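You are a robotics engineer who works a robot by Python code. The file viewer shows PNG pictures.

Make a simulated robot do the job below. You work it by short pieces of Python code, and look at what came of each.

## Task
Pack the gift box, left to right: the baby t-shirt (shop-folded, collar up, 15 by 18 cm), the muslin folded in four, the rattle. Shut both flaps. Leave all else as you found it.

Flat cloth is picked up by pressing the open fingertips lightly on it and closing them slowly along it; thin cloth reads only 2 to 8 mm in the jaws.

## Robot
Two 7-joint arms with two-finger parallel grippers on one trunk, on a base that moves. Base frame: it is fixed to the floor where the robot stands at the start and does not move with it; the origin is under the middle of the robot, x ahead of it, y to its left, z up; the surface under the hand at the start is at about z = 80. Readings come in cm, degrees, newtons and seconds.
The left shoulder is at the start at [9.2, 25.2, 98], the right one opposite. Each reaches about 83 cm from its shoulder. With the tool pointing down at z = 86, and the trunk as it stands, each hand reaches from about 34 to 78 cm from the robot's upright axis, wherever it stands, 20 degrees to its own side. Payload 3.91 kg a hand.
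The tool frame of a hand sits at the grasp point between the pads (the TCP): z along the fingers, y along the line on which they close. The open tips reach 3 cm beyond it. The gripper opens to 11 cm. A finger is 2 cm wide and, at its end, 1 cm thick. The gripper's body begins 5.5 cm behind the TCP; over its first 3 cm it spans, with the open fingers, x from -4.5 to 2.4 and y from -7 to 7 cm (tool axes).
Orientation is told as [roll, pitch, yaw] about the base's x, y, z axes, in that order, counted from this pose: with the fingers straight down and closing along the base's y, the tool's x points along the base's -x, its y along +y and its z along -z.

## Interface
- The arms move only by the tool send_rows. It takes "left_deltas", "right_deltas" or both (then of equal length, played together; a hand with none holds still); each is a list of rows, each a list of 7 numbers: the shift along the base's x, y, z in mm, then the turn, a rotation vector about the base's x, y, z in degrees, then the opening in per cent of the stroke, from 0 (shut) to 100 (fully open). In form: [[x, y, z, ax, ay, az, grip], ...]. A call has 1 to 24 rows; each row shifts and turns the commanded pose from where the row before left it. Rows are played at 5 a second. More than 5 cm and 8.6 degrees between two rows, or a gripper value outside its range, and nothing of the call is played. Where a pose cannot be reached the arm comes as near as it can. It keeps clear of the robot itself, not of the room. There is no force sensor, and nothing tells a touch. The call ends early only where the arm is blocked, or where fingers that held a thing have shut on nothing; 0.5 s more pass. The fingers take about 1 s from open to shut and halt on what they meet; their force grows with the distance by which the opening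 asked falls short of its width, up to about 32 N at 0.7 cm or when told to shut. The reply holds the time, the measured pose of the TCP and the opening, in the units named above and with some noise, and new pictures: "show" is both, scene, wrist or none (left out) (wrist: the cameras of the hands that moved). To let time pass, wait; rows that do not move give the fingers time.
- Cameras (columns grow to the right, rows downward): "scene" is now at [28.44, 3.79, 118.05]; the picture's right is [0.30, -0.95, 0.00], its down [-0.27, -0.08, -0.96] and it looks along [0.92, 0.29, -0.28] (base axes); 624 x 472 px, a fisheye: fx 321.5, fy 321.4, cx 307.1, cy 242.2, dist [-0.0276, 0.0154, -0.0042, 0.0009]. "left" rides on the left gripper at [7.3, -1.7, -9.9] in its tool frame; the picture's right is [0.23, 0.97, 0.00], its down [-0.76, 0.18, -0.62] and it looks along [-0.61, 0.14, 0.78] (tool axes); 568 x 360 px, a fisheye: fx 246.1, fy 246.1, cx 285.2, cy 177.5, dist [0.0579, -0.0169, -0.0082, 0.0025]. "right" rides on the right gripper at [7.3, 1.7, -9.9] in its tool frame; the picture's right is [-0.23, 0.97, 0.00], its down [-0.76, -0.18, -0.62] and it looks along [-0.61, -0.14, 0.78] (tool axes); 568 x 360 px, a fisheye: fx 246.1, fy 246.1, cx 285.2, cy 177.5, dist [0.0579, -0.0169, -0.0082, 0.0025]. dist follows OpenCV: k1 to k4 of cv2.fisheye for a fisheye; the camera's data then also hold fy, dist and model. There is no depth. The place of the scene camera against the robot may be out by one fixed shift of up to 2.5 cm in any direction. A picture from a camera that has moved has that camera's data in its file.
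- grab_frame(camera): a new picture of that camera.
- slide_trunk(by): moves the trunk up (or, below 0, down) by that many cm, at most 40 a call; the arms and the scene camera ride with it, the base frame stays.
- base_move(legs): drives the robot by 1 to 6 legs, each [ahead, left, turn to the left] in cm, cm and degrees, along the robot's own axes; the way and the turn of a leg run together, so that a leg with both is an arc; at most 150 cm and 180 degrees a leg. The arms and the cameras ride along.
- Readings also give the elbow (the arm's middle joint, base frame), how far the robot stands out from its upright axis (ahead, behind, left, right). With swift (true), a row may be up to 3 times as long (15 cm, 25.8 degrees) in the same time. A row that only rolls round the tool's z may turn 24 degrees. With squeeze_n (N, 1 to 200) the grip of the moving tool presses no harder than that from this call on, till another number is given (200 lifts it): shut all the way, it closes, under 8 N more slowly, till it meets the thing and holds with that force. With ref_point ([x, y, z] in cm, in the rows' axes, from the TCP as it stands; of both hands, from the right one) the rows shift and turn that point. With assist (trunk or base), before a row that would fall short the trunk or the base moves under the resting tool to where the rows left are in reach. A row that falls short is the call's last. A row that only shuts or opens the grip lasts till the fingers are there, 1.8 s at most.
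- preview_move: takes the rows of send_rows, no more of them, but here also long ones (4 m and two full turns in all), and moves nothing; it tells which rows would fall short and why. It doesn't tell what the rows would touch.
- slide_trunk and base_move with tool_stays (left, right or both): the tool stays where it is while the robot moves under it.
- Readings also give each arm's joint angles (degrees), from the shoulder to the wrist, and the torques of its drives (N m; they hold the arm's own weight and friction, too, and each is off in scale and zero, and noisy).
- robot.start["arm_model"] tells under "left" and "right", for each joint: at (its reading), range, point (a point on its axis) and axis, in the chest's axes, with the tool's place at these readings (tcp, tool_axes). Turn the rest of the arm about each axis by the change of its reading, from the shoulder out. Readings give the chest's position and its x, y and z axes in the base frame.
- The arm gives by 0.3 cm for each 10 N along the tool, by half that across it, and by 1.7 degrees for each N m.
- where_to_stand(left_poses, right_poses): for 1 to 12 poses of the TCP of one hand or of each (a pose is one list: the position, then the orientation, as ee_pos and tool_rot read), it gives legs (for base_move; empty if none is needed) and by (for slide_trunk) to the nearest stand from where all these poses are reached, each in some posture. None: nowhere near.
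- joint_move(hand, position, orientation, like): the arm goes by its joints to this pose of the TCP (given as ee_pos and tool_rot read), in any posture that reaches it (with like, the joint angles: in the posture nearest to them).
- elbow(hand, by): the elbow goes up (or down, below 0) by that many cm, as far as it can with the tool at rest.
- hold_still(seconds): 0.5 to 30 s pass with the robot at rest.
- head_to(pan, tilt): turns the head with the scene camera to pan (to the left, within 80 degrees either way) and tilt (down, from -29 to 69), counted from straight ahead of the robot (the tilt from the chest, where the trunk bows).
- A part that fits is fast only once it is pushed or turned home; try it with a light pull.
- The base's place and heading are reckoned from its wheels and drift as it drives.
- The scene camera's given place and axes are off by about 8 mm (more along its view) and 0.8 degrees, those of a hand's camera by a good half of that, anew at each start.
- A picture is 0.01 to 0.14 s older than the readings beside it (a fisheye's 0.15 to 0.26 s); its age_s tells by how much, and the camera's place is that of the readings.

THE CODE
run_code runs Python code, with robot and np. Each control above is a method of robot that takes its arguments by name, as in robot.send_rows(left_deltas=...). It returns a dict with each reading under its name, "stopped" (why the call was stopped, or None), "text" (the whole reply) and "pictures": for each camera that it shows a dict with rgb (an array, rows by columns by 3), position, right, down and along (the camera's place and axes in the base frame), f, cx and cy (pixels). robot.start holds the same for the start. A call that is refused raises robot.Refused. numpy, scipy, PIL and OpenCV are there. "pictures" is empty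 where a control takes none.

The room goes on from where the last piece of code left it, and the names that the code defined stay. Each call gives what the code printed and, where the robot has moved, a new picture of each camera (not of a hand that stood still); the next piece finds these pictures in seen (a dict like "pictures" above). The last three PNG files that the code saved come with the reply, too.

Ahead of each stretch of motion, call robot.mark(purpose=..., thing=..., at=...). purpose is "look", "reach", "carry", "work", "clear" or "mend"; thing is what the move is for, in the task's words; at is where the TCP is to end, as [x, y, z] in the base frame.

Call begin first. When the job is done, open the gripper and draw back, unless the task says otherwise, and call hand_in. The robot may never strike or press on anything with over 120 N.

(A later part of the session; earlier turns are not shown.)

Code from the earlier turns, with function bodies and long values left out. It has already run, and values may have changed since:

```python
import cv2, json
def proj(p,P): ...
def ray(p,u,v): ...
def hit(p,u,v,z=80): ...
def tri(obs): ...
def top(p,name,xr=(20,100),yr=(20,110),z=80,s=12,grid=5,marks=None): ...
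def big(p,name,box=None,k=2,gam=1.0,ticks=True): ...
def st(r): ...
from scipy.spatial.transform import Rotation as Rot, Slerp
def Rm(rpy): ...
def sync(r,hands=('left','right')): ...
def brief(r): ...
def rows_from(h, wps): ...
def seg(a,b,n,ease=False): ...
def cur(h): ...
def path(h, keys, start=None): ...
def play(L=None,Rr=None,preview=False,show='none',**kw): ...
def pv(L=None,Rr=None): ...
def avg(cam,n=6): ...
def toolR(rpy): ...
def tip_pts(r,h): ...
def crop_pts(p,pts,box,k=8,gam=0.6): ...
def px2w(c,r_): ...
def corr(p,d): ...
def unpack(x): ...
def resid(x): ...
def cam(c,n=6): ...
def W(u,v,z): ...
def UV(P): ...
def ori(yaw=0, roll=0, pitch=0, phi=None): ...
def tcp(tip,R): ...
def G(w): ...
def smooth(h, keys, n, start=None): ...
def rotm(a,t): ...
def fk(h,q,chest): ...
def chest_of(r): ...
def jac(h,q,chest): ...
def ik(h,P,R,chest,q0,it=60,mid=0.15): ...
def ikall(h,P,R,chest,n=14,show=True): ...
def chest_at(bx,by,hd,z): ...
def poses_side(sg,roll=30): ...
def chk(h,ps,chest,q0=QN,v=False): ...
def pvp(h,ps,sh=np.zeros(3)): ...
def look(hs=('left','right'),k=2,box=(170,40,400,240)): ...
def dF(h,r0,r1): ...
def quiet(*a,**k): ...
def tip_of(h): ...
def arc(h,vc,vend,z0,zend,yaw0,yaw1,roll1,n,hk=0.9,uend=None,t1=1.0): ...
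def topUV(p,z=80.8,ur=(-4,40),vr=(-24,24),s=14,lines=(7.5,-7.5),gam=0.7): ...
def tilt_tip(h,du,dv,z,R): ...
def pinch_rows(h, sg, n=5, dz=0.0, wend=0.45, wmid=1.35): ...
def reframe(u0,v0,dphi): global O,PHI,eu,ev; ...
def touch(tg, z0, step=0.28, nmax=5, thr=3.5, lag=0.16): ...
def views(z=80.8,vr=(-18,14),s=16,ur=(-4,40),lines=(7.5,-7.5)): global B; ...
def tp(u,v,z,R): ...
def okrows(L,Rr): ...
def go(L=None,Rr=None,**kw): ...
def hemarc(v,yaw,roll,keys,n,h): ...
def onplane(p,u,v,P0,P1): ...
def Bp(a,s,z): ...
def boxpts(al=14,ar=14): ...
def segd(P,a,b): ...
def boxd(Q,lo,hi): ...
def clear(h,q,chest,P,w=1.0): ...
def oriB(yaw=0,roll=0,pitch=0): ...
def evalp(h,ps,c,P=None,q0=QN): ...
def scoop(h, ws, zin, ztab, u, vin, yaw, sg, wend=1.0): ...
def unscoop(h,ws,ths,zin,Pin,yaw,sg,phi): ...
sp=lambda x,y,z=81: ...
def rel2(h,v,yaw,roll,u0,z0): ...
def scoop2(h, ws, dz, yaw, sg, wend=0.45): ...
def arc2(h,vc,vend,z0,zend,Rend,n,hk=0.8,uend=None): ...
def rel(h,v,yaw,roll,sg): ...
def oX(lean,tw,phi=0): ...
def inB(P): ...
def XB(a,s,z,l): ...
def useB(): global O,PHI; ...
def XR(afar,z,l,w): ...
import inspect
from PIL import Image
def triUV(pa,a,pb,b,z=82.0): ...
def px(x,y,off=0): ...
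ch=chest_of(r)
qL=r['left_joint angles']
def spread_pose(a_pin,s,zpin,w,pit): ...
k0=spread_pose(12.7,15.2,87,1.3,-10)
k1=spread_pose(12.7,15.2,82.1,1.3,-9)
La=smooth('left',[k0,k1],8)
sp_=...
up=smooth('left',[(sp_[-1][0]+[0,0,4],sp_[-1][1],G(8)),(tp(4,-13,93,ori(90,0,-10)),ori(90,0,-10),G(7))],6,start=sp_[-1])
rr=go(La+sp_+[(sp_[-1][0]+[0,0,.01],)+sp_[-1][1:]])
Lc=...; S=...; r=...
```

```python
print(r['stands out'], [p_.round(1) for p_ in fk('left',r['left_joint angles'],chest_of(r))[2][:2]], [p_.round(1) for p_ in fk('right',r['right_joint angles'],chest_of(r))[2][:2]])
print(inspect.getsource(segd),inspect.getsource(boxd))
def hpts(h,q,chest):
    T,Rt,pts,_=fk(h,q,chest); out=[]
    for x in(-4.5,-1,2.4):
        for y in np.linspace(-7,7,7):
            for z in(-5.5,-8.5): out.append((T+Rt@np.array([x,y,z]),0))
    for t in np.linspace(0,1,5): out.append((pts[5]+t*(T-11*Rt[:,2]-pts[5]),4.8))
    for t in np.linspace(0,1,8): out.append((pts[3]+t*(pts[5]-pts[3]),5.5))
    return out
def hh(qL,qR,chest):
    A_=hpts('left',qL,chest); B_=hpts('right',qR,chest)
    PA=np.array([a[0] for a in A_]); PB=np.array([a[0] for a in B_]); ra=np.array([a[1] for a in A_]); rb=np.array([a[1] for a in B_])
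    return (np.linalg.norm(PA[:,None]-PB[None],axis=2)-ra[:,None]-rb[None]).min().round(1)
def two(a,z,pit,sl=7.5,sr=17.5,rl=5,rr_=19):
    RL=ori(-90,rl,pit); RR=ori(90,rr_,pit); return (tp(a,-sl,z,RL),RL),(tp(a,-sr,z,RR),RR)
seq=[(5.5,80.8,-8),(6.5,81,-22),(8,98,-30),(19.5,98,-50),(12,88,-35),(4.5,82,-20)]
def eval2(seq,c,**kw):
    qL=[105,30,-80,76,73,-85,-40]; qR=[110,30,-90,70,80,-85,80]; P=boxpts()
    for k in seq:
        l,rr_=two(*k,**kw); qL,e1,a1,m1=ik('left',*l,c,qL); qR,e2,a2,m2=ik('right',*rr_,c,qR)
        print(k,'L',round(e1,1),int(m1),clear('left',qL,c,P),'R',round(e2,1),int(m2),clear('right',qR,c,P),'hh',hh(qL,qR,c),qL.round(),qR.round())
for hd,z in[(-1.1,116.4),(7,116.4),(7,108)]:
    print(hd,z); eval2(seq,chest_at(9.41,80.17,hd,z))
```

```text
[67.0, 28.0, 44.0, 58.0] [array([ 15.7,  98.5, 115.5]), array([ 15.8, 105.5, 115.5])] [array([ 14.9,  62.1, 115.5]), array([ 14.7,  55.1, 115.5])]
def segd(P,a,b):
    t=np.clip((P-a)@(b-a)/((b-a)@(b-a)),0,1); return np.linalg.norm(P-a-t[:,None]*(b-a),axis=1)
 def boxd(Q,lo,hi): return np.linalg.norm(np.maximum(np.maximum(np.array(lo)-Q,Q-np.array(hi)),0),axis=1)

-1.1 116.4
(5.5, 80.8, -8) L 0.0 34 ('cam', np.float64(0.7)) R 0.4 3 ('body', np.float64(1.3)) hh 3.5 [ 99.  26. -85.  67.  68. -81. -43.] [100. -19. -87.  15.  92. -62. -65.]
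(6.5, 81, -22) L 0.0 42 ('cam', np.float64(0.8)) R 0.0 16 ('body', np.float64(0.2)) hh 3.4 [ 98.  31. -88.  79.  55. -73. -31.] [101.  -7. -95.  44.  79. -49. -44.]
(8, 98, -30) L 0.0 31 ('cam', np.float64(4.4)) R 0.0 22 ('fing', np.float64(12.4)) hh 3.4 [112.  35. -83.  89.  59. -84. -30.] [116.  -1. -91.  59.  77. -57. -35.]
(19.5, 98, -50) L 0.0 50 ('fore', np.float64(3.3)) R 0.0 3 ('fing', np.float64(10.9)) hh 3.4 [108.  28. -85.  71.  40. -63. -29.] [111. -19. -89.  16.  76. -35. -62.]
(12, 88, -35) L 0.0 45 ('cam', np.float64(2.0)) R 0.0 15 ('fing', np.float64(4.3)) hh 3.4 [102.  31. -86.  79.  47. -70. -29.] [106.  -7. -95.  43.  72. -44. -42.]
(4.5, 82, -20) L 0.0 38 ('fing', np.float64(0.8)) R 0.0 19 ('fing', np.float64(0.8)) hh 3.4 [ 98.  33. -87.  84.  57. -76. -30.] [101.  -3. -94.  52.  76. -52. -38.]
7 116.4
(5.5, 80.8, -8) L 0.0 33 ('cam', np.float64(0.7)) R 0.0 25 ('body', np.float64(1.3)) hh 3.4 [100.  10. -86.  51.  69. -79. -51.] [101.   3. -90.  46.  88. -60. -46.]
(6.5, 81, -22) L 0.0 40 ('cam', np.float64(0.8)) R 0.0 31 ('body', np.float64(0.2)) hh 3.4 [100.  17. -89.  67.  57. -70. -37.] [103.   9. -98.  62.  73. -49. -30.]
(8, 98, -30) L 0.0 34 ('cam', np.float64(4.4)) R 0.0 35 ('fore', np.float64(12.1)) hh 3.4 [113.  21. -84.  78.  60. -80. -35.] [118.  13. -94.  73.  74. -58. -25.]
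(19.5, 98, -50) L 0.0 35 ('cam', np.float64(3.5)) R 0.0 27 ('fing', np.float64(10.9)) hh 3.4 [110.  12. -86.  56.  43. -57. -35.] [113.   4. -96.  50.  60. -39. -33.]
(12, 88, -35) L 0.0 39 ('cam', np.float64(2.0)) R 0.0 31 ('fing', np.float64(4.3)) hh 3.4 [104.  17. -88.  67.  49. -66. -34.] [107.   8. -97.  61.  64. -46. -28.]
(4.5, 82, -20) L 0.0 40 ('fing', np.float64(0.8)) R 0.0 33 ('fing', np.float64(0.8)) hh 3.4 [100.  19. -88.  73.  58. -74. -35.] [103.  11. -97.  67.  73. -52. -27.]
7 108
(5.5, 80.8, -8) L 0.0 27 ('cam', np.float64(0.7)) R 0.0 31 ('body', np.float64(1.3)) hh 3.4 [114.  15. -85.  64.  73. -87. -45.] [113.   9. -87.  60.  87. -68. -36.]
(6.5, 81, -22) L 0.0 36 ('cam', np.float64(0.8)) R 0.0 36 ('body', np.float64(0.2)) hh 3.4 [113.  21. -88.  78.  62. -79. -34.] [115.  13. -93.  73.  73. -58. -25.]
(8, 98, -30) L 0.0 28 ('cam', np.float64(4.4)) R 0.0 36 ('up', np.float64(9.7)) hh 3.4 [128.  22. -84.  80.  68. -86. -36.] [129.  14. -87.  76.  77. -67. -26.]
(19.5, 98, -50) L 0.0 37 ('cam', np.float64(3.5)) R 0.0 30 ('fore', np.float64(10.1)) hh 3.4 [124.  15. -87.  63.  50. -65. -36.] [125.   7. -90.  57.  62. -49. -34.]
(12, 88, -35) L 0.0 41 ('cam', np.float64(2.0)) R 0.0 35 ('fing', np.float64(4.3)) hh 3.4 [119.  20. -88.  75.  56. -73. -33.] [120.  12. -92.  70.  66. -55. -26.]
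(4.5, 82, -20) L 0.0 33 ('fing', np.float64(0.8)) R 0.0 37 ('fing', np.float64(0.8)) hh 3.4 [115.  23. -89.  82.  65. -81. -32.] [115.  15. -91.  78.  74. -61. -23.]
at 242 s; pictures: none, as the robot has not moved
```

```python
seq=[(5.5,80.8,-8),(7,81,-15),(8,98,-30),(19.5,98,-50),(12,88,-35),(4.5,82,-17)]
for z in(108,104):
    print(z); eval2(seq,chest_at(9.41,80.17,-1.1,z),rl=7,rr_=15,sl=7.7,sr=17.7)
print(hit(S,520,183,80.1),hit(S,450,182,80.1))
```

```text
108
(5.5, 80.8, -8) L 0.0 26 ('cam', np.float64(1.5)) R 0.0 12 ('body', np.float64(1.6)) hh 2.0 [114.  29. -87.  76.  74. -89. -38.] [114. -11. -87.  38.  88. -71. -47.]
(7, 81, -15) L 0.0 30 ('body', np.float64(1.2)) R 0.0 14 ('body', np.float64(0.9)) hh 2.0 [114.  30. -88.  80.  69. -84. -34.] [115.  -8. -90.  44.  84. -66. -43.]
(8, 98, -30) L 0.0 26 ('cam', np.float64(5.1)) R 0.0 21 ('fing', np.float64(12.4)) hh 2.0 [132.  34. -89.  90.  70. -88. -29.] [130.  -2. -88.  60.  80. -68. -33.]
(19.5, 98, -50) L 0.0 42 ('fore', np.float64(2.9)) R 0.0 10 ('fing', np.float64(11.0)) hh 2.0 [127.  28. -92.  75.  50. -69. -28.] [126. -13. -90.  33.  69. -47. -45.]
(12, 88, -35) L 0.0 39 ('cam', np.float64(2.6)) R 0.0 18 ('fing', np.float64(4.2)) hh 2.0 [122.  33. -94.  86.  57. -76. -25.] [120.  -4. -92.  54.  70. -56. -34.]
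(4.5, 82, -17) L 0.0 32 ('fing', np.float64(1.1)) R 0.0 20 ('fing', np.float64(1.1)) hh 2.0 [118.  34. -94.  89.  70. -83. -27.] [116.  -2. -91.  59.  80. -65. -33.]
104
(5.5, 80.8, -8) L 0.0 23 ('fore', np.float64(1.1)) R 0.0 14 ('body', np.float64(1.6)) hh 2.0 [122.  30. -89.  79.  78. -91. -36.] [121.  -8. -86.  44.  89. -75. -43.]
(7, 81, -15) L 0.0 29 ('body', np.float64(1.2)) R 0.0 16 ('body', np.float64(0.9)) hh 2.0 [124.  32. -92.  83.  74. -86. -33.] [121.  -6. -88.  50.  85. -69. -40.]
(8, 98, -30) L 0.0 26 ('cam', np.float64(5.1)) R 0.0 20 ('fing', np.float64(12.4)) hh 2.0 [141.  34. -92.  89.  75. -89. -30.] [137.  -2. -86.  60.  82. -71. -33.]
(19.5, 98, -50) L 0.0 33 ('fore', np.float64(2.8)) R 0.0 11 ('fing', np.float64(11.0)) hh 2.0 [137.  29. -96.  76.  56. -70. -29.] [132. -12. -89.  35.  71. -50. -45.]
(12, 88, -35) L 0.0 38 ('cam', np.float64(2.6)) R 0.0 19 ('fing', np.float64(4.2)) hh 2.0 [132.  33. -97.  88.  63. -77. -25.] [127.  -3. -91.  57.  72. -59. -33.]
(4.5, 82, -17) L 0.0 31 ('fing', np.float64(1.1)) R 0.0 21 ('fing', np.float64(1.1)) hh 2.0 [128.  35. -97.  92.  76. -84. -27.] [123.  -1. -90.  63.  82. -68. -31.]
[100.4    9.88  80.1 ] [98.83 37.66 80.1 ]
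at 242 s; pictures: none, as the robot has not moved
```

```python
R_=ori(90,0,-6)
La=smooth('left',[(tp(7,-9.7,86.5,R_),R_,G(4)),(tp(7,-9.7,82.3,R_),R_,G(4))],7)
R2_=ori(90,0,-9)
Lb=smooth('left',[(tp(12.5,-12.6,82.3,R2_),R2_,G(4))],7,start=La[-1])
R3_=ori(90,0,-12)
Lu=smooth('left',[(tp(12.3,-12.6,86,R2_),R2_,G(4)),(tp(8,-11.5,93,R3_),R3_,G(4))],6,start=Lb[-1])
robot.mark(purpose='mend',thing='baby t-shirt',at=Lb[-1][0].tolist())
rr=go(La+Lb+Lu)
if rr:
    r=rr
    S=cam('scene',4); Lc=cam('left',4)
    Image.fromarray(np.hstack([topUV(p_,82.0,(-2,25),(-25,2),30) for p_ in(Lc,S)])).save('a.png')
    big(Lc,'h.png',(150,0,385,205),5,0.6)
```

```text
t 246.5 stopped None {'robot x, y, heading': [9.41, 80.17, -1.1], 'chest position': [13.47, 80.3, 116.34], 'head pan, tilt': [0.1, 47.9]}
  left [75.85, 96.17, 95.93] [-12.0, -0.2, 92.8] w 4.0 q [108.1, 22.8, -78.9, 66.3, 72.0, -86.9, 136.3] elb [47.7, 114.9, 112.31]
  right [52.27, 53.62, 98.07] [0.1, 0.3, 39.0] w 3.45 q [134.9, 55.2, -111.3, 119.1, 97.8, -80.8, 20.8] elb [34.6, 28.89, 121.69]
  * left joints allow a turn about the tool's z of [310.0, -40.0]
at 246 s; pictures: scene, left, a.png, h.png
```

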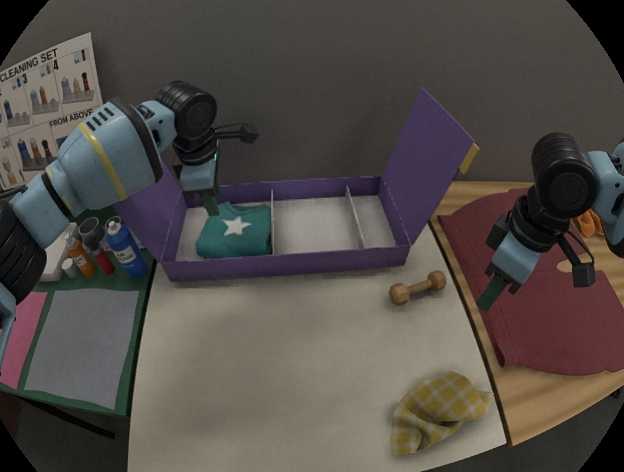

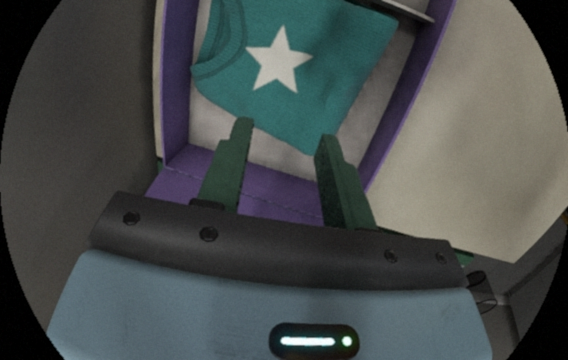

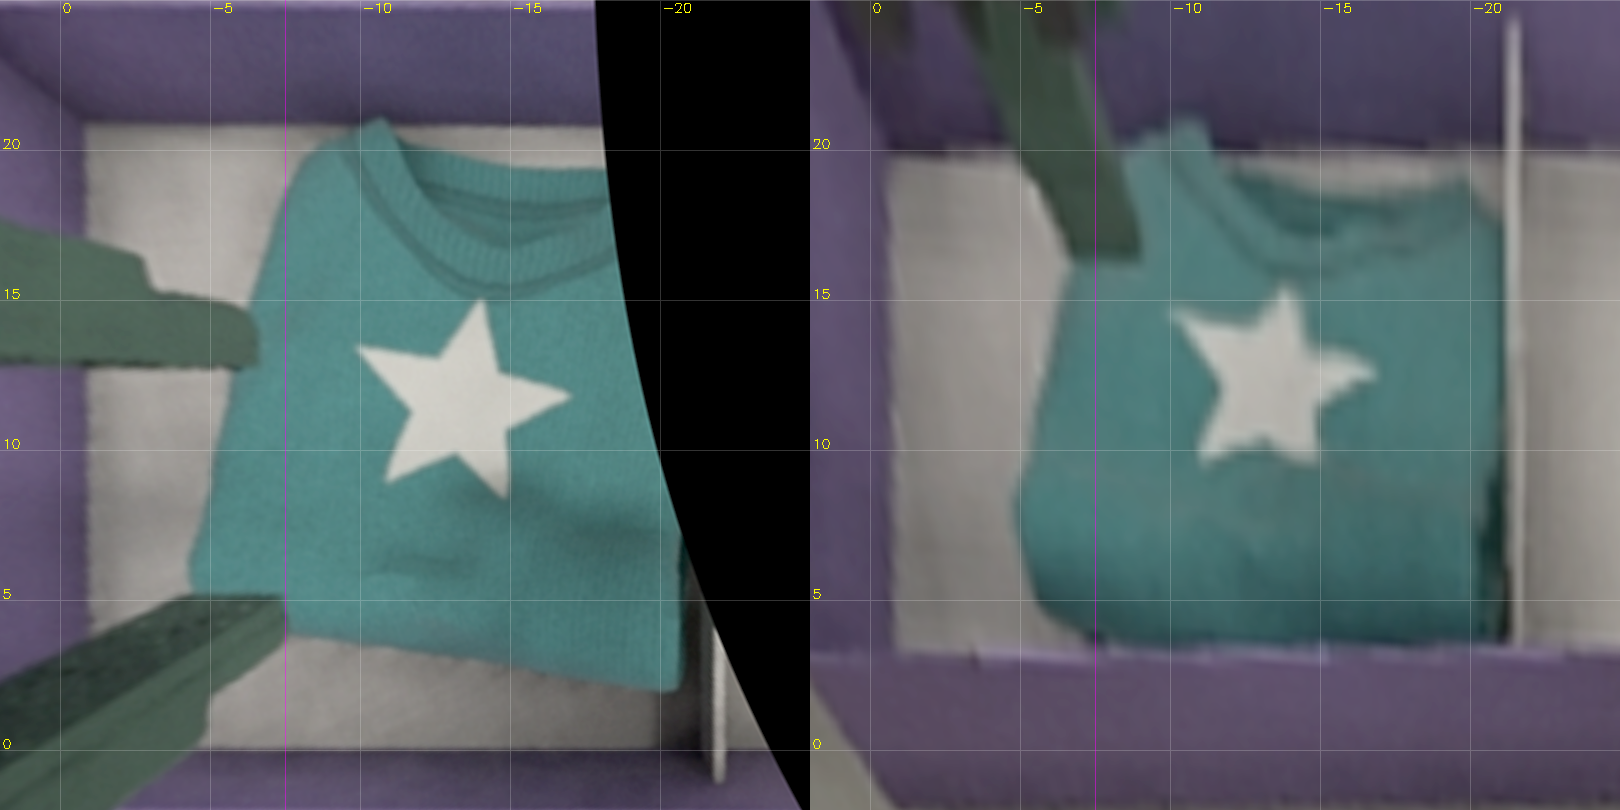

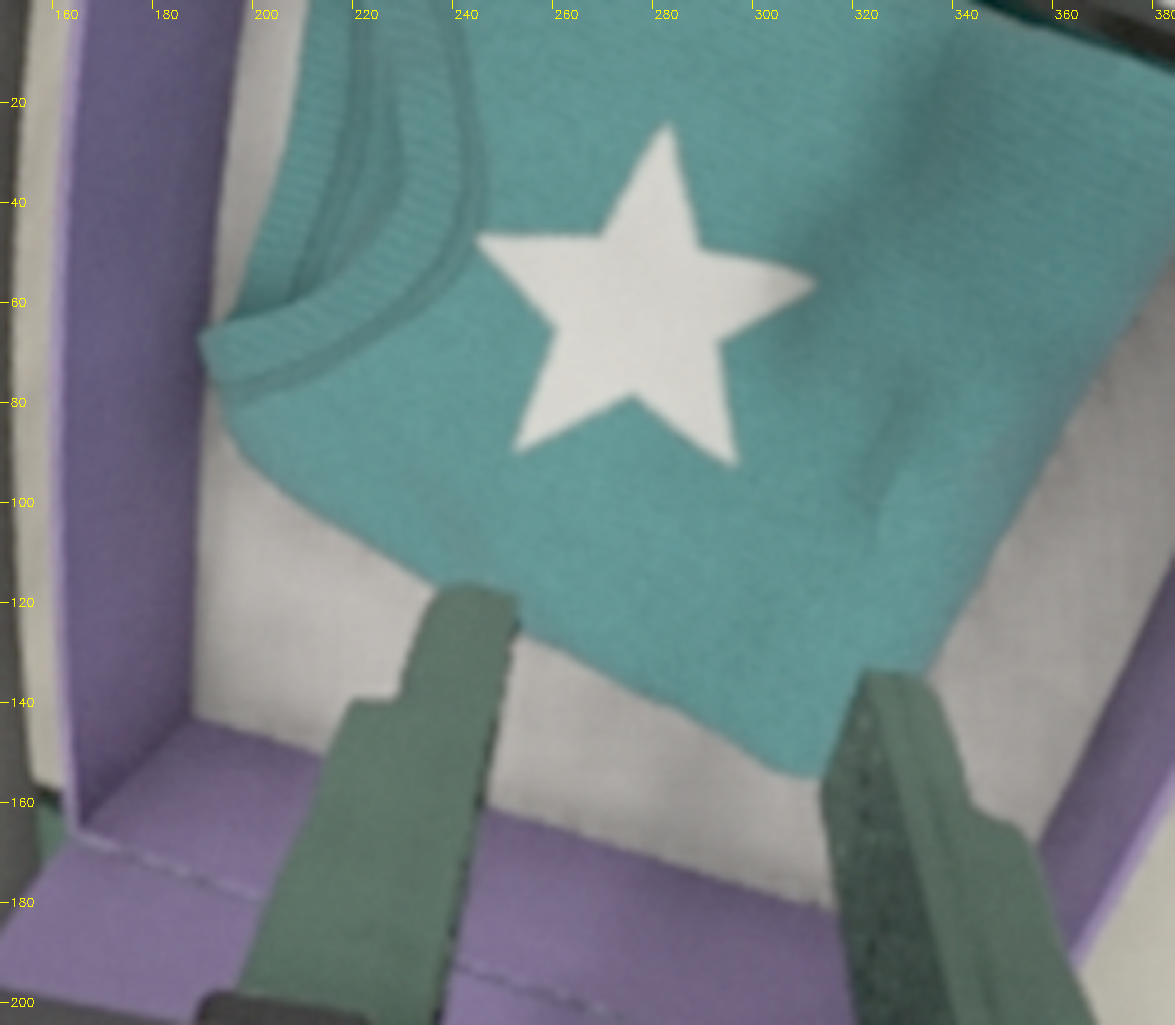

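```python
for nm_,a,b in [('starT',(482,298),(1286,283)),('starL',(355,346),(1168,311)),('starR',(572,397),(1379,374)),('starLR',(506,499),(1317,467)),('starLL',(386,483),(1200,466)),('collarL',(382,119),(1198,118)),('cornerNR',(678,690),(1478,600))]:
    out=triUV(Lc,px(*a),S,px(*b,810)); print(nm_,out, inB(out[0]))
S=cam('scene',12)
big(S,'s.png',(185,185,290,275),10,0.6)
```

```text
starT (array([83.47, 93.97, 82.66]), array([0.09, 0.09])) [14.8 14.1 82.7]
starL (array([81.51, 97.6 , 83.46]), array([0.01, 0.01])) [13.1 10.4 83.5]
starR (array([80.36, 90.79, 82.93]), array([0.01, 0.01])) [11.6 17.1 82.9]
starLR (array([76.99, 92.64, 83.17]), array([0.04, 0.04])) [ 8.3 15.1 83.2]
starLL (array([77.33, 96.63, 82.66]), array([0.05, 0.05])) [ 8.8 11.1 82.7]
collarL (array([89.33, 97.48, 82.2 ]), array([0.09, 0.09])) [20.9 10.9 82.2]
cornerNR (array([71.55, 87.  , 84.73]), array([0.08, 0.08])) [ 2.6 20.5 84.7]
at 246 s; pictures: s.png
```

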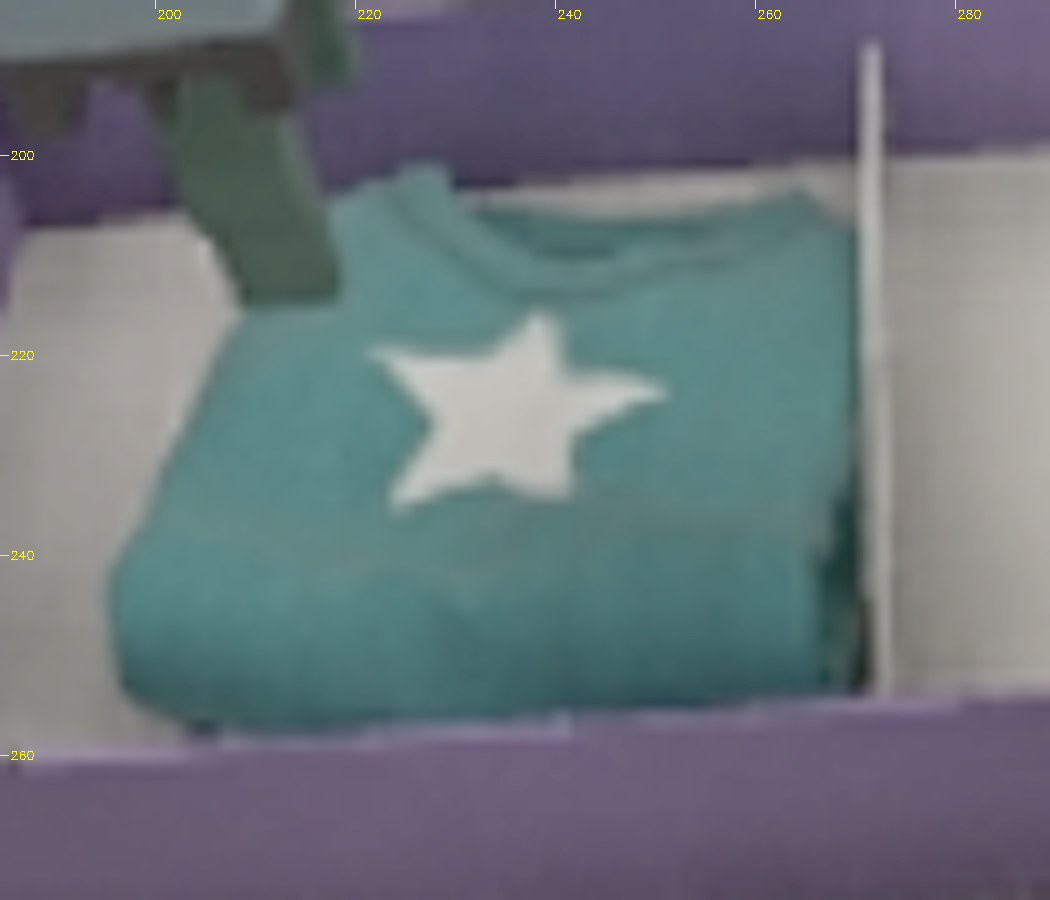

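```python
Rc=cam('right',10); S=cam('scene',12)
big(Rc,'r.png',(295,0,485,80),7,0.7)
top(Rc,'a.png',(30,52),(44,72),81.0,36)
top(S,'s.png',(30,52),(44,72),81.0,36)
print(Rc['position'],S['position'])
```

```text
[ 45.45  50.28 107.71] [ 31.37  80.24 130.76]
at 246 s; pictures: r.png, a.png, s.png
```

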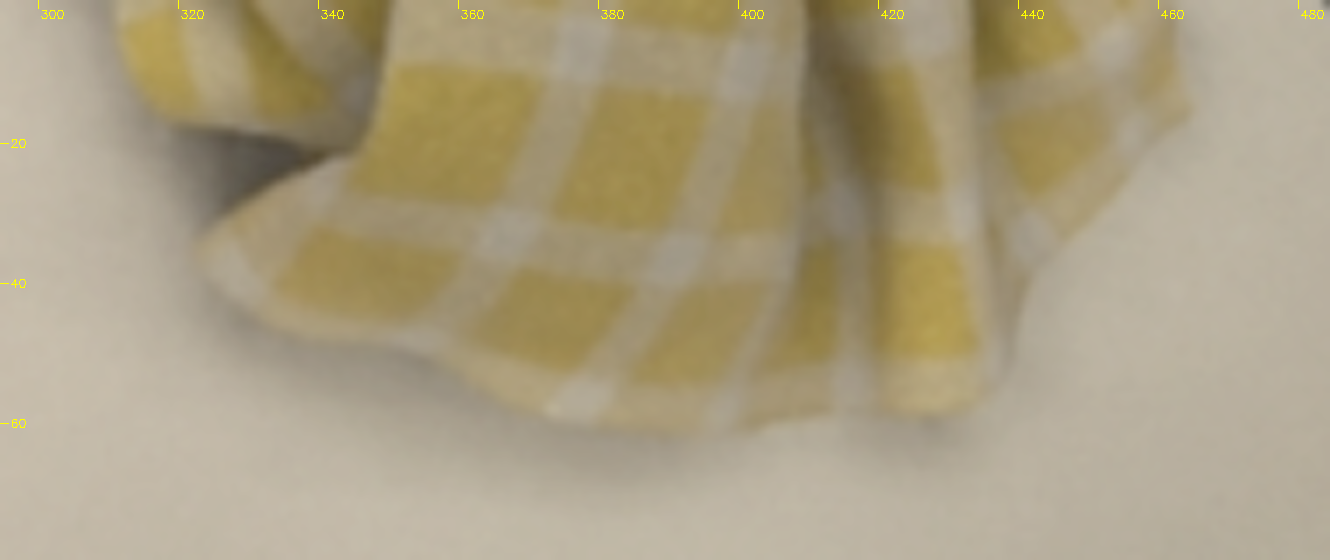

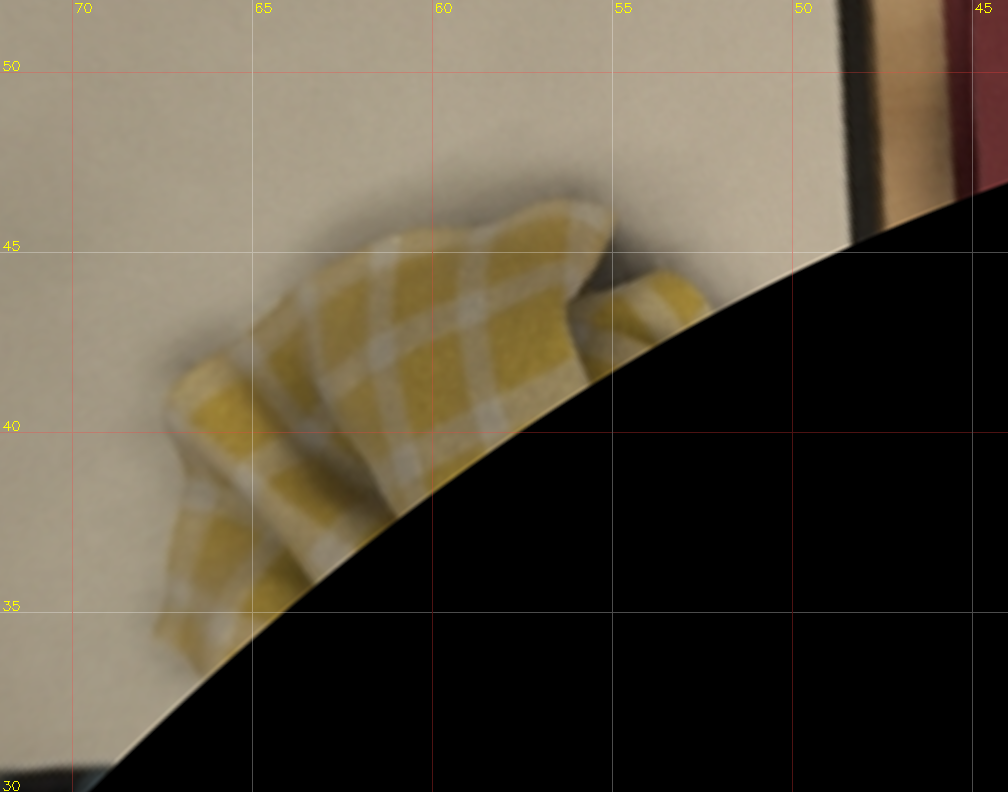

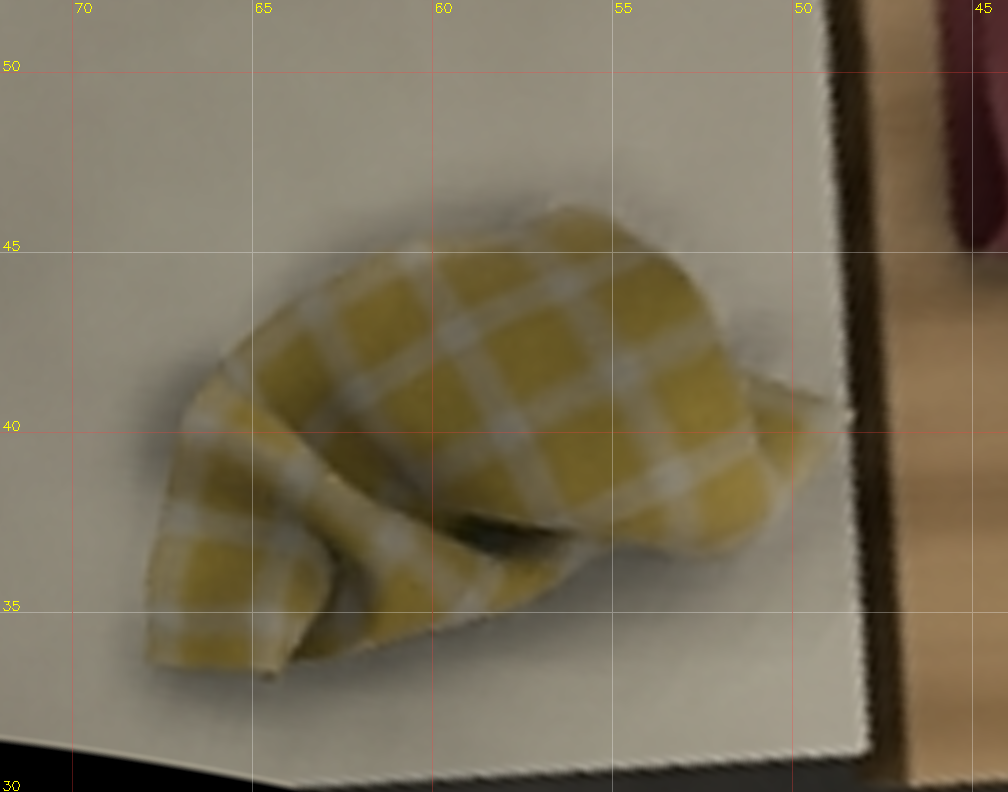

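```python
def oL(yaw,lean=0,dirn=0):
    # yaw about the fingers; the wrist leans by lean toward the compass direction dirn (deg, base axes)
    d=np.radians(dirn); return Rot.from_rotvec(np.radians(lean)*np.array([-np.sin(d),np.cos(d),0]))*Rot.from_euler('z',yaw,degrees=True)
def T(x,y,z,R): return (tcp([x,y,z],R),R)
def ev2(pairs,c,qL,qR):
    P=boxpts()
    for l,rr_ in pairs:
        qL,e1,a1,m1=ik('left',*l,c,qL); qR,e2,a2,m2=ik('right',*rr_,c,qR)
        print('L',round(e1,1),int(m1),clear('left',qL,c,P),'R',round(e2,1),int(m2),clear('right',qR,c,P),'hh',hh(qL,qR,c),qL.round(),qR.round())
ch=chest_of(r)
pairs=[(T(50,80,92,oL(35)),T(49,55,92,oL(70))),
 (T(35.5,68,88,oL(-15,8,75)),T(46,56,88,oL(100,8,10))),
 (T(35.5,67,80.4,oL(-15,15,75)),T(45.5,56.5,80.4,oL(100,15,10))),
 (T(40,78,97,oL(-35,25,70)),T(56,63,97,oL(120,5,-100))),
 (T(46,93,107.5,oL(-45,38,70)),T(63.5,75.5,107.5,oL(135,35,-135))),
 (T(41,88,103,oL(-45,35,60)),T(58.5,70.5,103,oL(135,25,-135))),
 (T(32,78,92,oL(-45,25,45)),T(49.5,60.5,92,oL(135,5,-135))),
 (T(42,89,81,oL(-45,12,45)),T(59.5,71.5,81,oL(135,12,45)))]
ev2(pairs,ch,r['left_joint angles'],r['right_joint angles'])
res=robot.preview_move(left_deltas=rows_from('left',[(*p_[0],30) for p_ in pairs]),right_deltas=rows_from('right',[(*p_[1],30) for p_ in pairs])); print(res['text'])
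```

```text
L 0.0 26 ('up', np.float64(11.7)) R 0.0 17 ('body', np.float64(12.6)) hh 13.4 [114.  16. -92. 108.  89. -89. 128.] [ 132.   56. -112.  126.   92.  -78.   -3.]
L 0.0 18 ('up', np.float64(15.8)) R 0.0 18 ('body', np.float64(14.5)) hh 2.2 [107.  -4. -95. 113.  79. -81. 104.] [ 127.   53. -115.  125.   94.  -77.  -31.]
L 0.0 22 ('up', np.float64(15.0)) R 0.0 27 ('fore', np.float64(12.6)) hh 2.0 [  96.   -0. -101.  110.   66.  -72.  100.] [ 116.   47. -117.  116.   92.  -74.  -34.]
L 0.0 15 ('up', np.float64(13.4)) R 0.0 33 ('cam', np.float64(9.3)) hh 13.0 [111.  27. -83. 129.  93. -72.  68.] [ 130.   42. -103.  110.  101.  -79.  -55.]
L 0.0 21 ('body', np.float64(16.1)) R 0.0 36 ('cam', np.float64(12.7)) hh 18.5 [110.  57. -66. 123. 124. -79.  24.] [132.  34. -94. 108.  88. -60. -59.]
L 0.0 14 ('fore', np.float64(17.9)) R 0.0 27 ('cam', np.float64(11.4)) hh 17.3 [109.  49. -72. 130. 117. -75.  37.] [132.  40. -97. 116.  91. -66. -58.]
L 0.0 10 ('up', np.float64(11.9)) R 0.0 16 ('cam', np.float64(14.5)) hh 15.5 [107.  21. -91. 133.  92. -69.  66.] [ 128.   50. -108.  128.   89.  -74.  -60.]
L 0.0 18 ('fore', np.float64(16.3)) R 0.0 34 ('body', np.float64(2.9)) hh 13.8 [ 103.   37. -103.  125.   79.  -71.   46.] [ 113.   12. -111.   78.   97.  -80.  -72.]
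every row is in reach
at 246 s; pictures: scene
```

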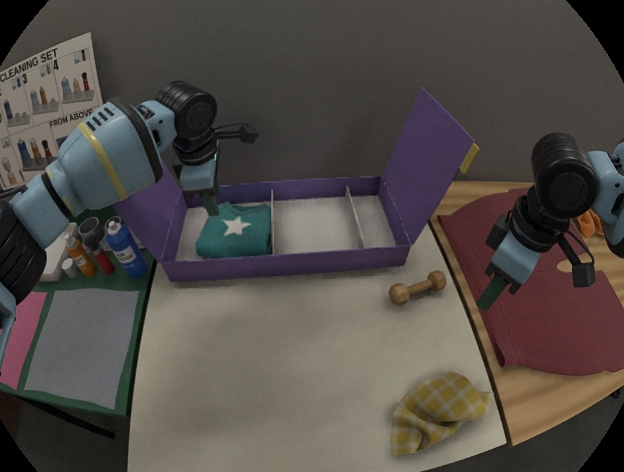

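```python
pl=T(35.5,69,88,oL(-15,8,75)); pr=T(47,56,88,oL(100,8,10))
robot.mark(purpose='reach',thing='muslin',at=pl[0].tolist())
r=robot.head_to(pan=-10,tilt=62)
S=cam('scene',8)
La=smooth('left',[(*T(55,84,94,oL(40,3,120)),G(4)),(*pl,G(4))],18)
Ra=smooth('right',[(*pr,G(4))],18)
rr=go(La,Ra)
if rr:
    r=rr; Lc=cam('left',8); Rc=cam('right',8)
    big(Lc,'l.png',(130,0,480,280),3,0.7); big(Rc,'r.png',(100,0,450,280),3,0.7)
    Image.fromarray(np.hstack([top(p_,None,(30,52),(45,72),81.0,22) for p_ in(S,Lc,Rc)])).save('a.png')
```

```text
t 251.7 stopped None {'robot x, y, heading': [9.41, 80.17, -1.1], 'chest position': [13.47, 80.28, 116.35], 'head pan, tilt': [-9.9, 61.9]}
  left [35.61, 69.38, 90.94] [-7.9, -0.1, -15.3] w 4.0 q [100.5, -2.3, -90.5, 114.6, 75.1, -88.3, 102.2] elb [47.79, 100.41, 107.2]
  right [47.41, 56.09, 90.96] [8.0, 0.0, 100.0] w 4.05 q [125.6, 51.9, -113.5, 123.2, 94.2, -78.0, -32.6] elb [36.7, 30.11, 118.49]
  * left joints allow a turn about the tool's z of [270.0, -80.0]
  * right joints allow a turn about the tool's z of [200.0, -140.0]
at 252 s; pictures: scene, right, left, l.png, r.png, a.png
```

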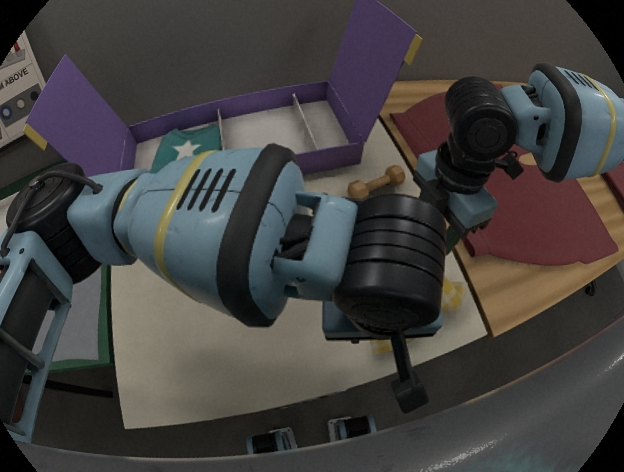

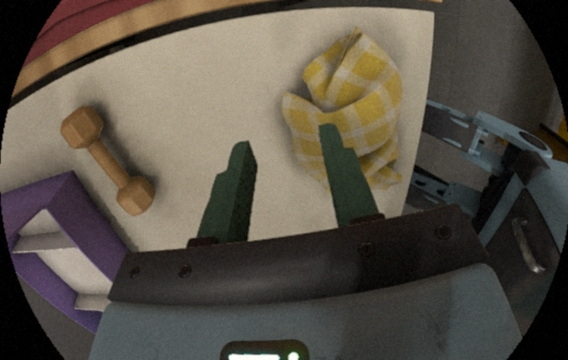

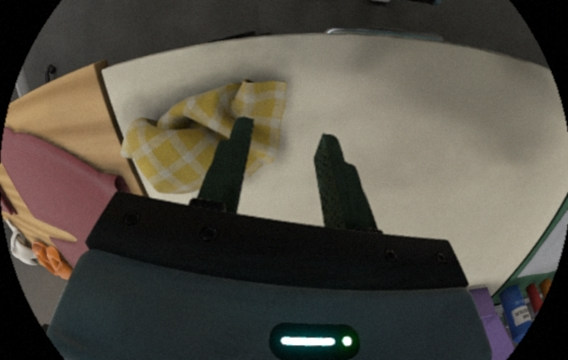

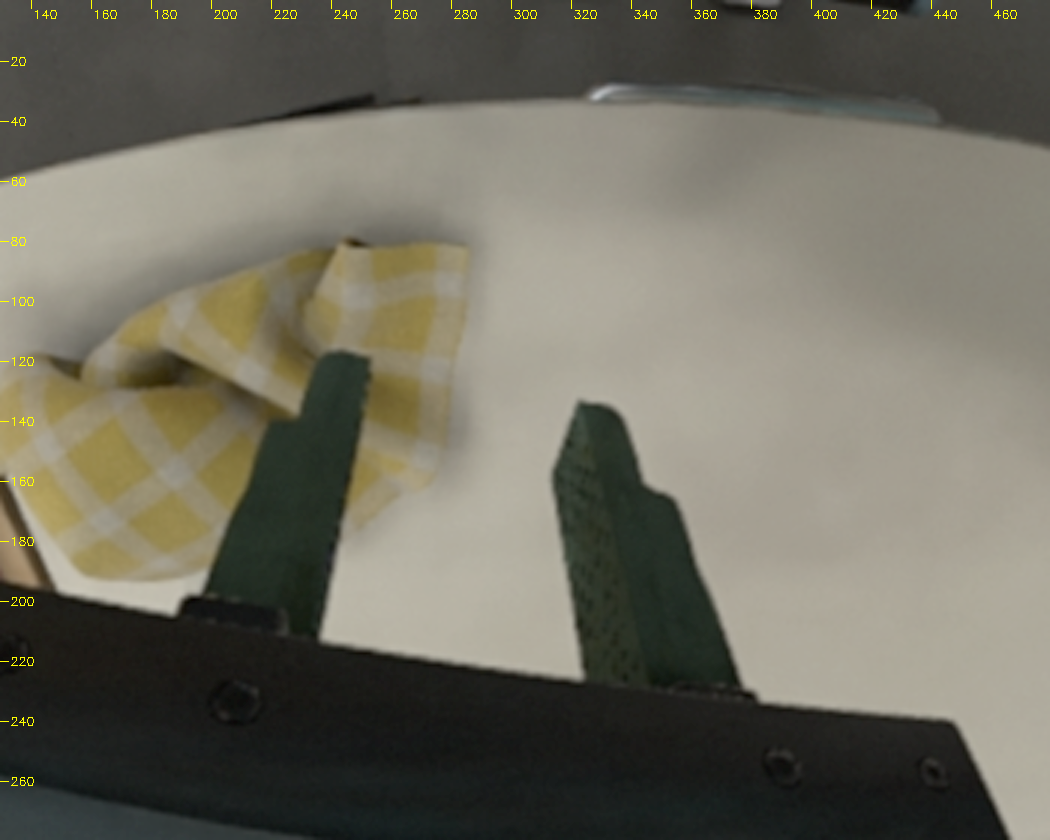

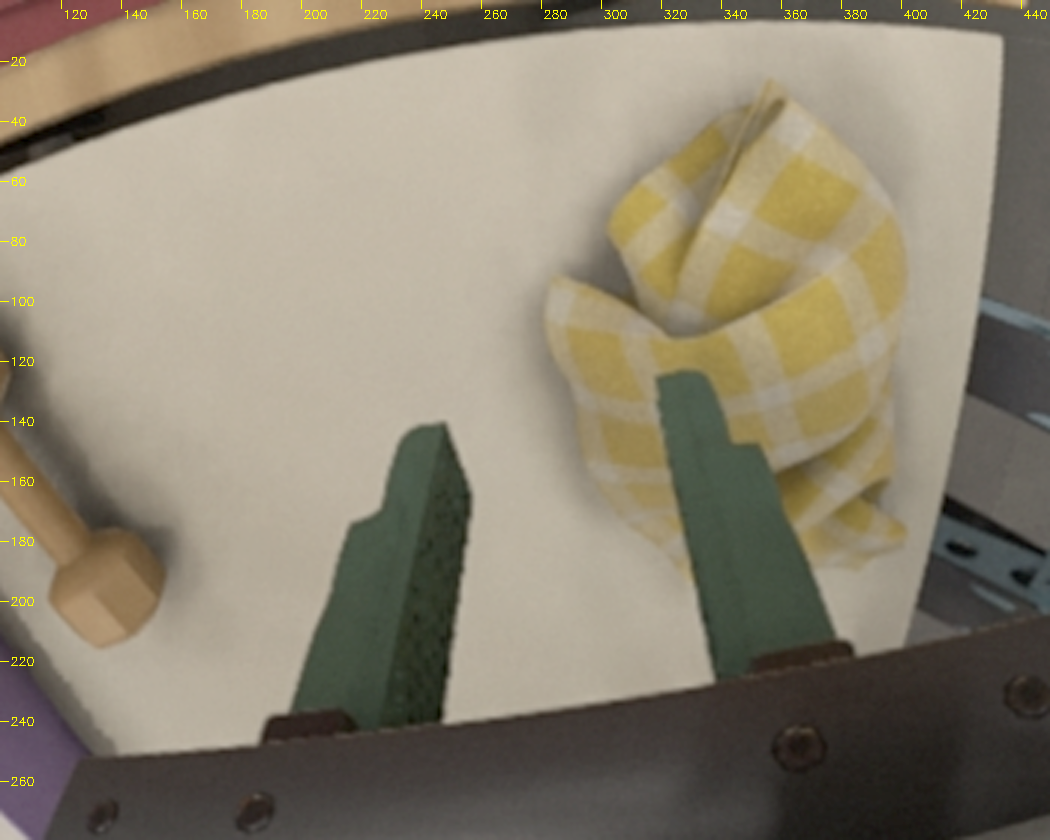

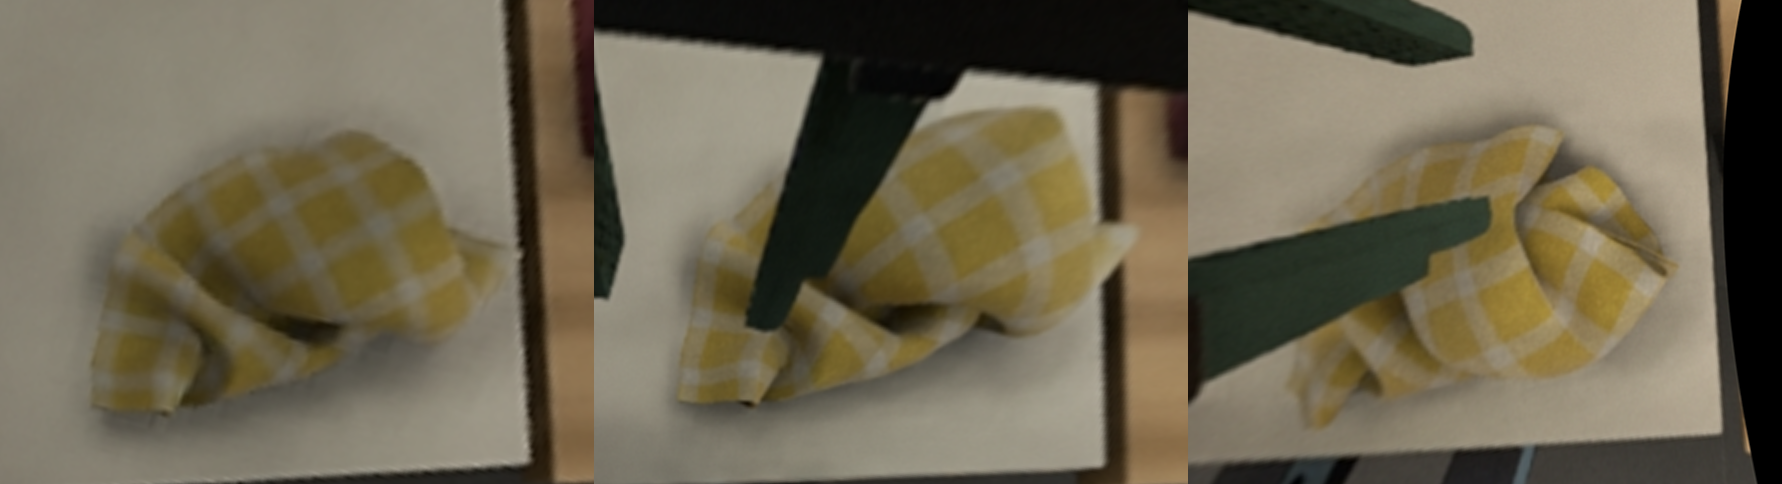

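```python
Lc=cam('left',16); Rc=cam('right',16)
def bigc(p,name,box,k):
    c=p['rgb'][box[1]:box[3],box[0]:box[2]].astype(float); c=cv2.resize(c,None,fx=k,fy=k,interpolation=cv2.INTER_CUBIC)
    c=c+1.2*(c-cv2.GaussianBlur(c,(0,0),k*1.2)); lo,hi=np.percentile(c,(1,99.7)); c=np.clip((c-lo)/(hi-lo),0,1)*255; c=c.astype('u1').copy()
    for x in range(-(-box[0]//10)*10,box[2],10): cv2.line(c,(int((x-box[0]+.5)*k),0),(int((x-box[0]+.5)*k),6),(255,0,0),1); cv2.putText(c,str(x),(int((x-box[0])*k)+4,18),0,0.42,(255,0,0),1)
    for y in range(-(-box[1]//10)*10,box[3],10): cv2.line(c,(0,int((y-box[1]+.5)*k)),(6,int((y-box[1]+.5)*k)),(255,0,0),1); cv2.putText(c,str(y),(8,int((y-box[1])*k)+8),0,0.42,(255,0,0),1)
    if name: Image.fromarray(c).save(name)
    return c
bigc(Rc,'r.png',(270,15,415,200),6); bigc(Lc,'l.png',(112,65,295,200),6)
print(Lc['position'],Rc['position'])
print('B',tri([(Lc,285,82),(Rc,388,188)]))
print('A',tri([(Lc,121,154),(Rc,357,27)]))
```

```text
[ 28.52  71.02 100.93] [ 48.34  48.78 100.71]
B (array([33.86, 67.97, 80.43]), array([0.15, 0.15]))
A (array([40.4 , 49.61, 82.67]), array([0.2, 0.2]))
at 252 s; pictures: r.png, l.png
```

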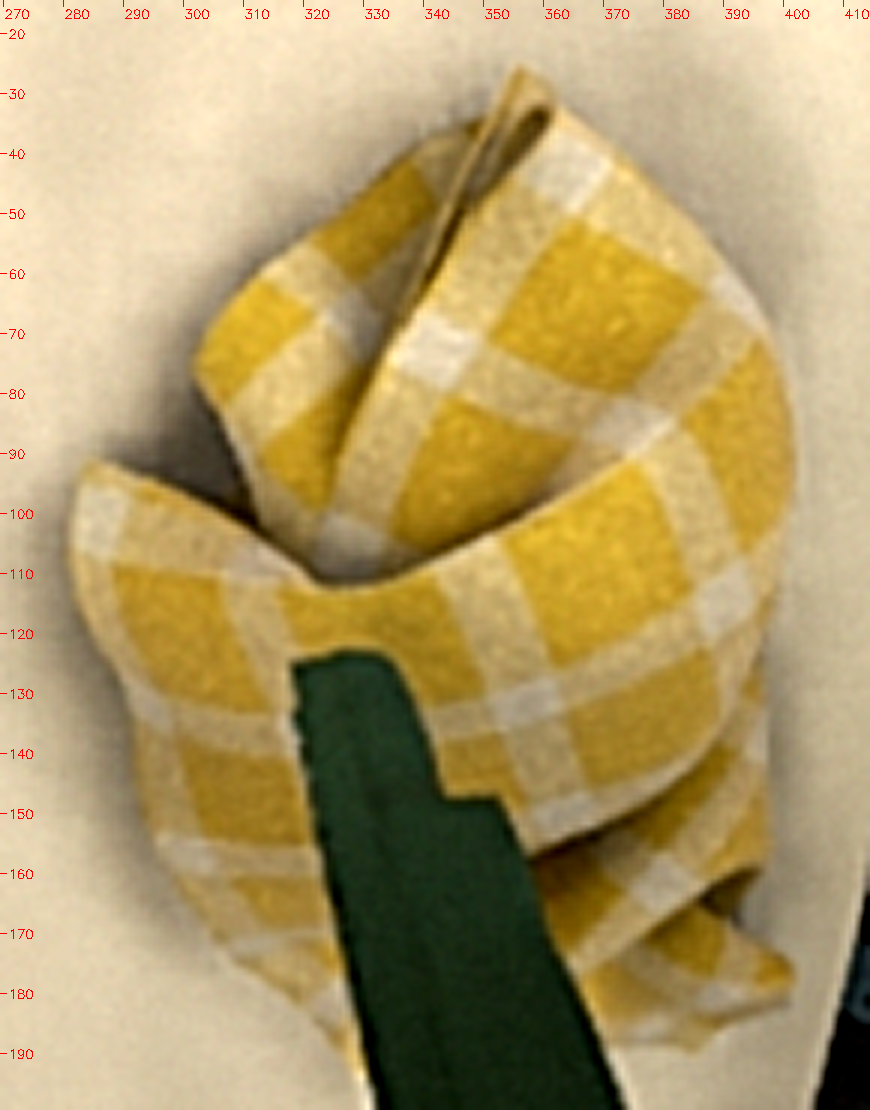

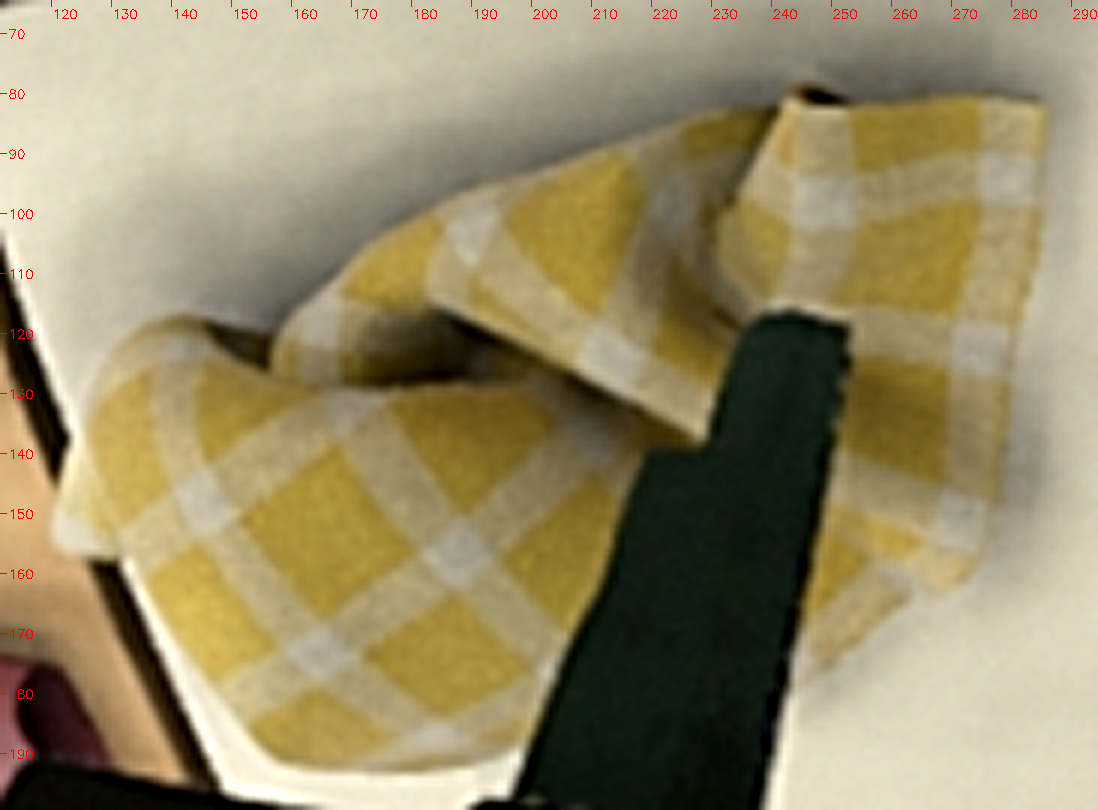

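```python
P1=tri([(Lc,165,173),(Rc,357,132)]); P2=tri([(Lc,146,149),(Rc,390,113)]); print(P1,P2,np.linalg.norm(P1[0]-P2[0]))
P3=tri([(Lc,188,157),(Rc,363,150)]); print(P3,np.linalg.norm(P1[0]-P3[0]))
for z in(80.5,81.2):
    q_=[hit(Lc,*u_,z) for u_ in[(279,94),(275,122),(271,151)]]; print(np.round(q_,1),np.linalg.norm(np.diff(q_,axis=0),axis=1))
# far edge: scene picture before the hands came, against the right camera
def tritop(pa,a,pb,b,z=81.):
    ua=proj(pa,[a[0],a[1],z])[0]; ub=proj(pb,[b[0],b[1],z])[0]; return tri([(pa,*ua),(pb,*ub)])
Image.fromarray(np.hstack([top(p_,None,(38,50),(50,68),81.0,45) for p_ in(S,Rc)])).save('a.png')
bigc(S,'s.png',(345,250,480,370),7)
for u_ in[(285,101),(294,133),(300,156),(309,172),(303,75)]: print(u_,[hit(Rc,*u_,z).round(1) for z in(80.4,82)])
```

```text
(array([40.93, 57.14, 85.05]), array([0.18, 0.18])) (array([38.28, 55.82, 84.98]), array([0.11, 0.11])) 2.961384811198976
(array([39.72, 59.52, 84.02]), array([0.16, 0.16])) 2.8617127738471617
[[35.  67.5 80.5]
 [37.7 67.  80.5]
 [40.8 66.5 80.5]] [2.72 3.17]
[[34.8 67.6 81.2]
 [37.4 67.2 81.2]
 [40.4 66.6 81.2]] [2.63 3.06]
(285, 101) [array([45.9, 56. , 80.4]), array([46.1, 55.4, 82. ])]
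(294, 133) [array([45.2, 59.2, 80.4]), array([45.5, 58.4, 82. ])]
(300, 156) [array([44.7, 61.8, 80.4]), array([45. , 60.8, 82. ])]
(309, 172) [array([43.8, 63.9, 80.4]), array([44.2, 62.7, 82. ])]
(303, 75) [array([44.3, 53.8, 80.4]), array([44.6, 53.4, 82. ])]
at 252 s; pictures: a.png, s.png
```

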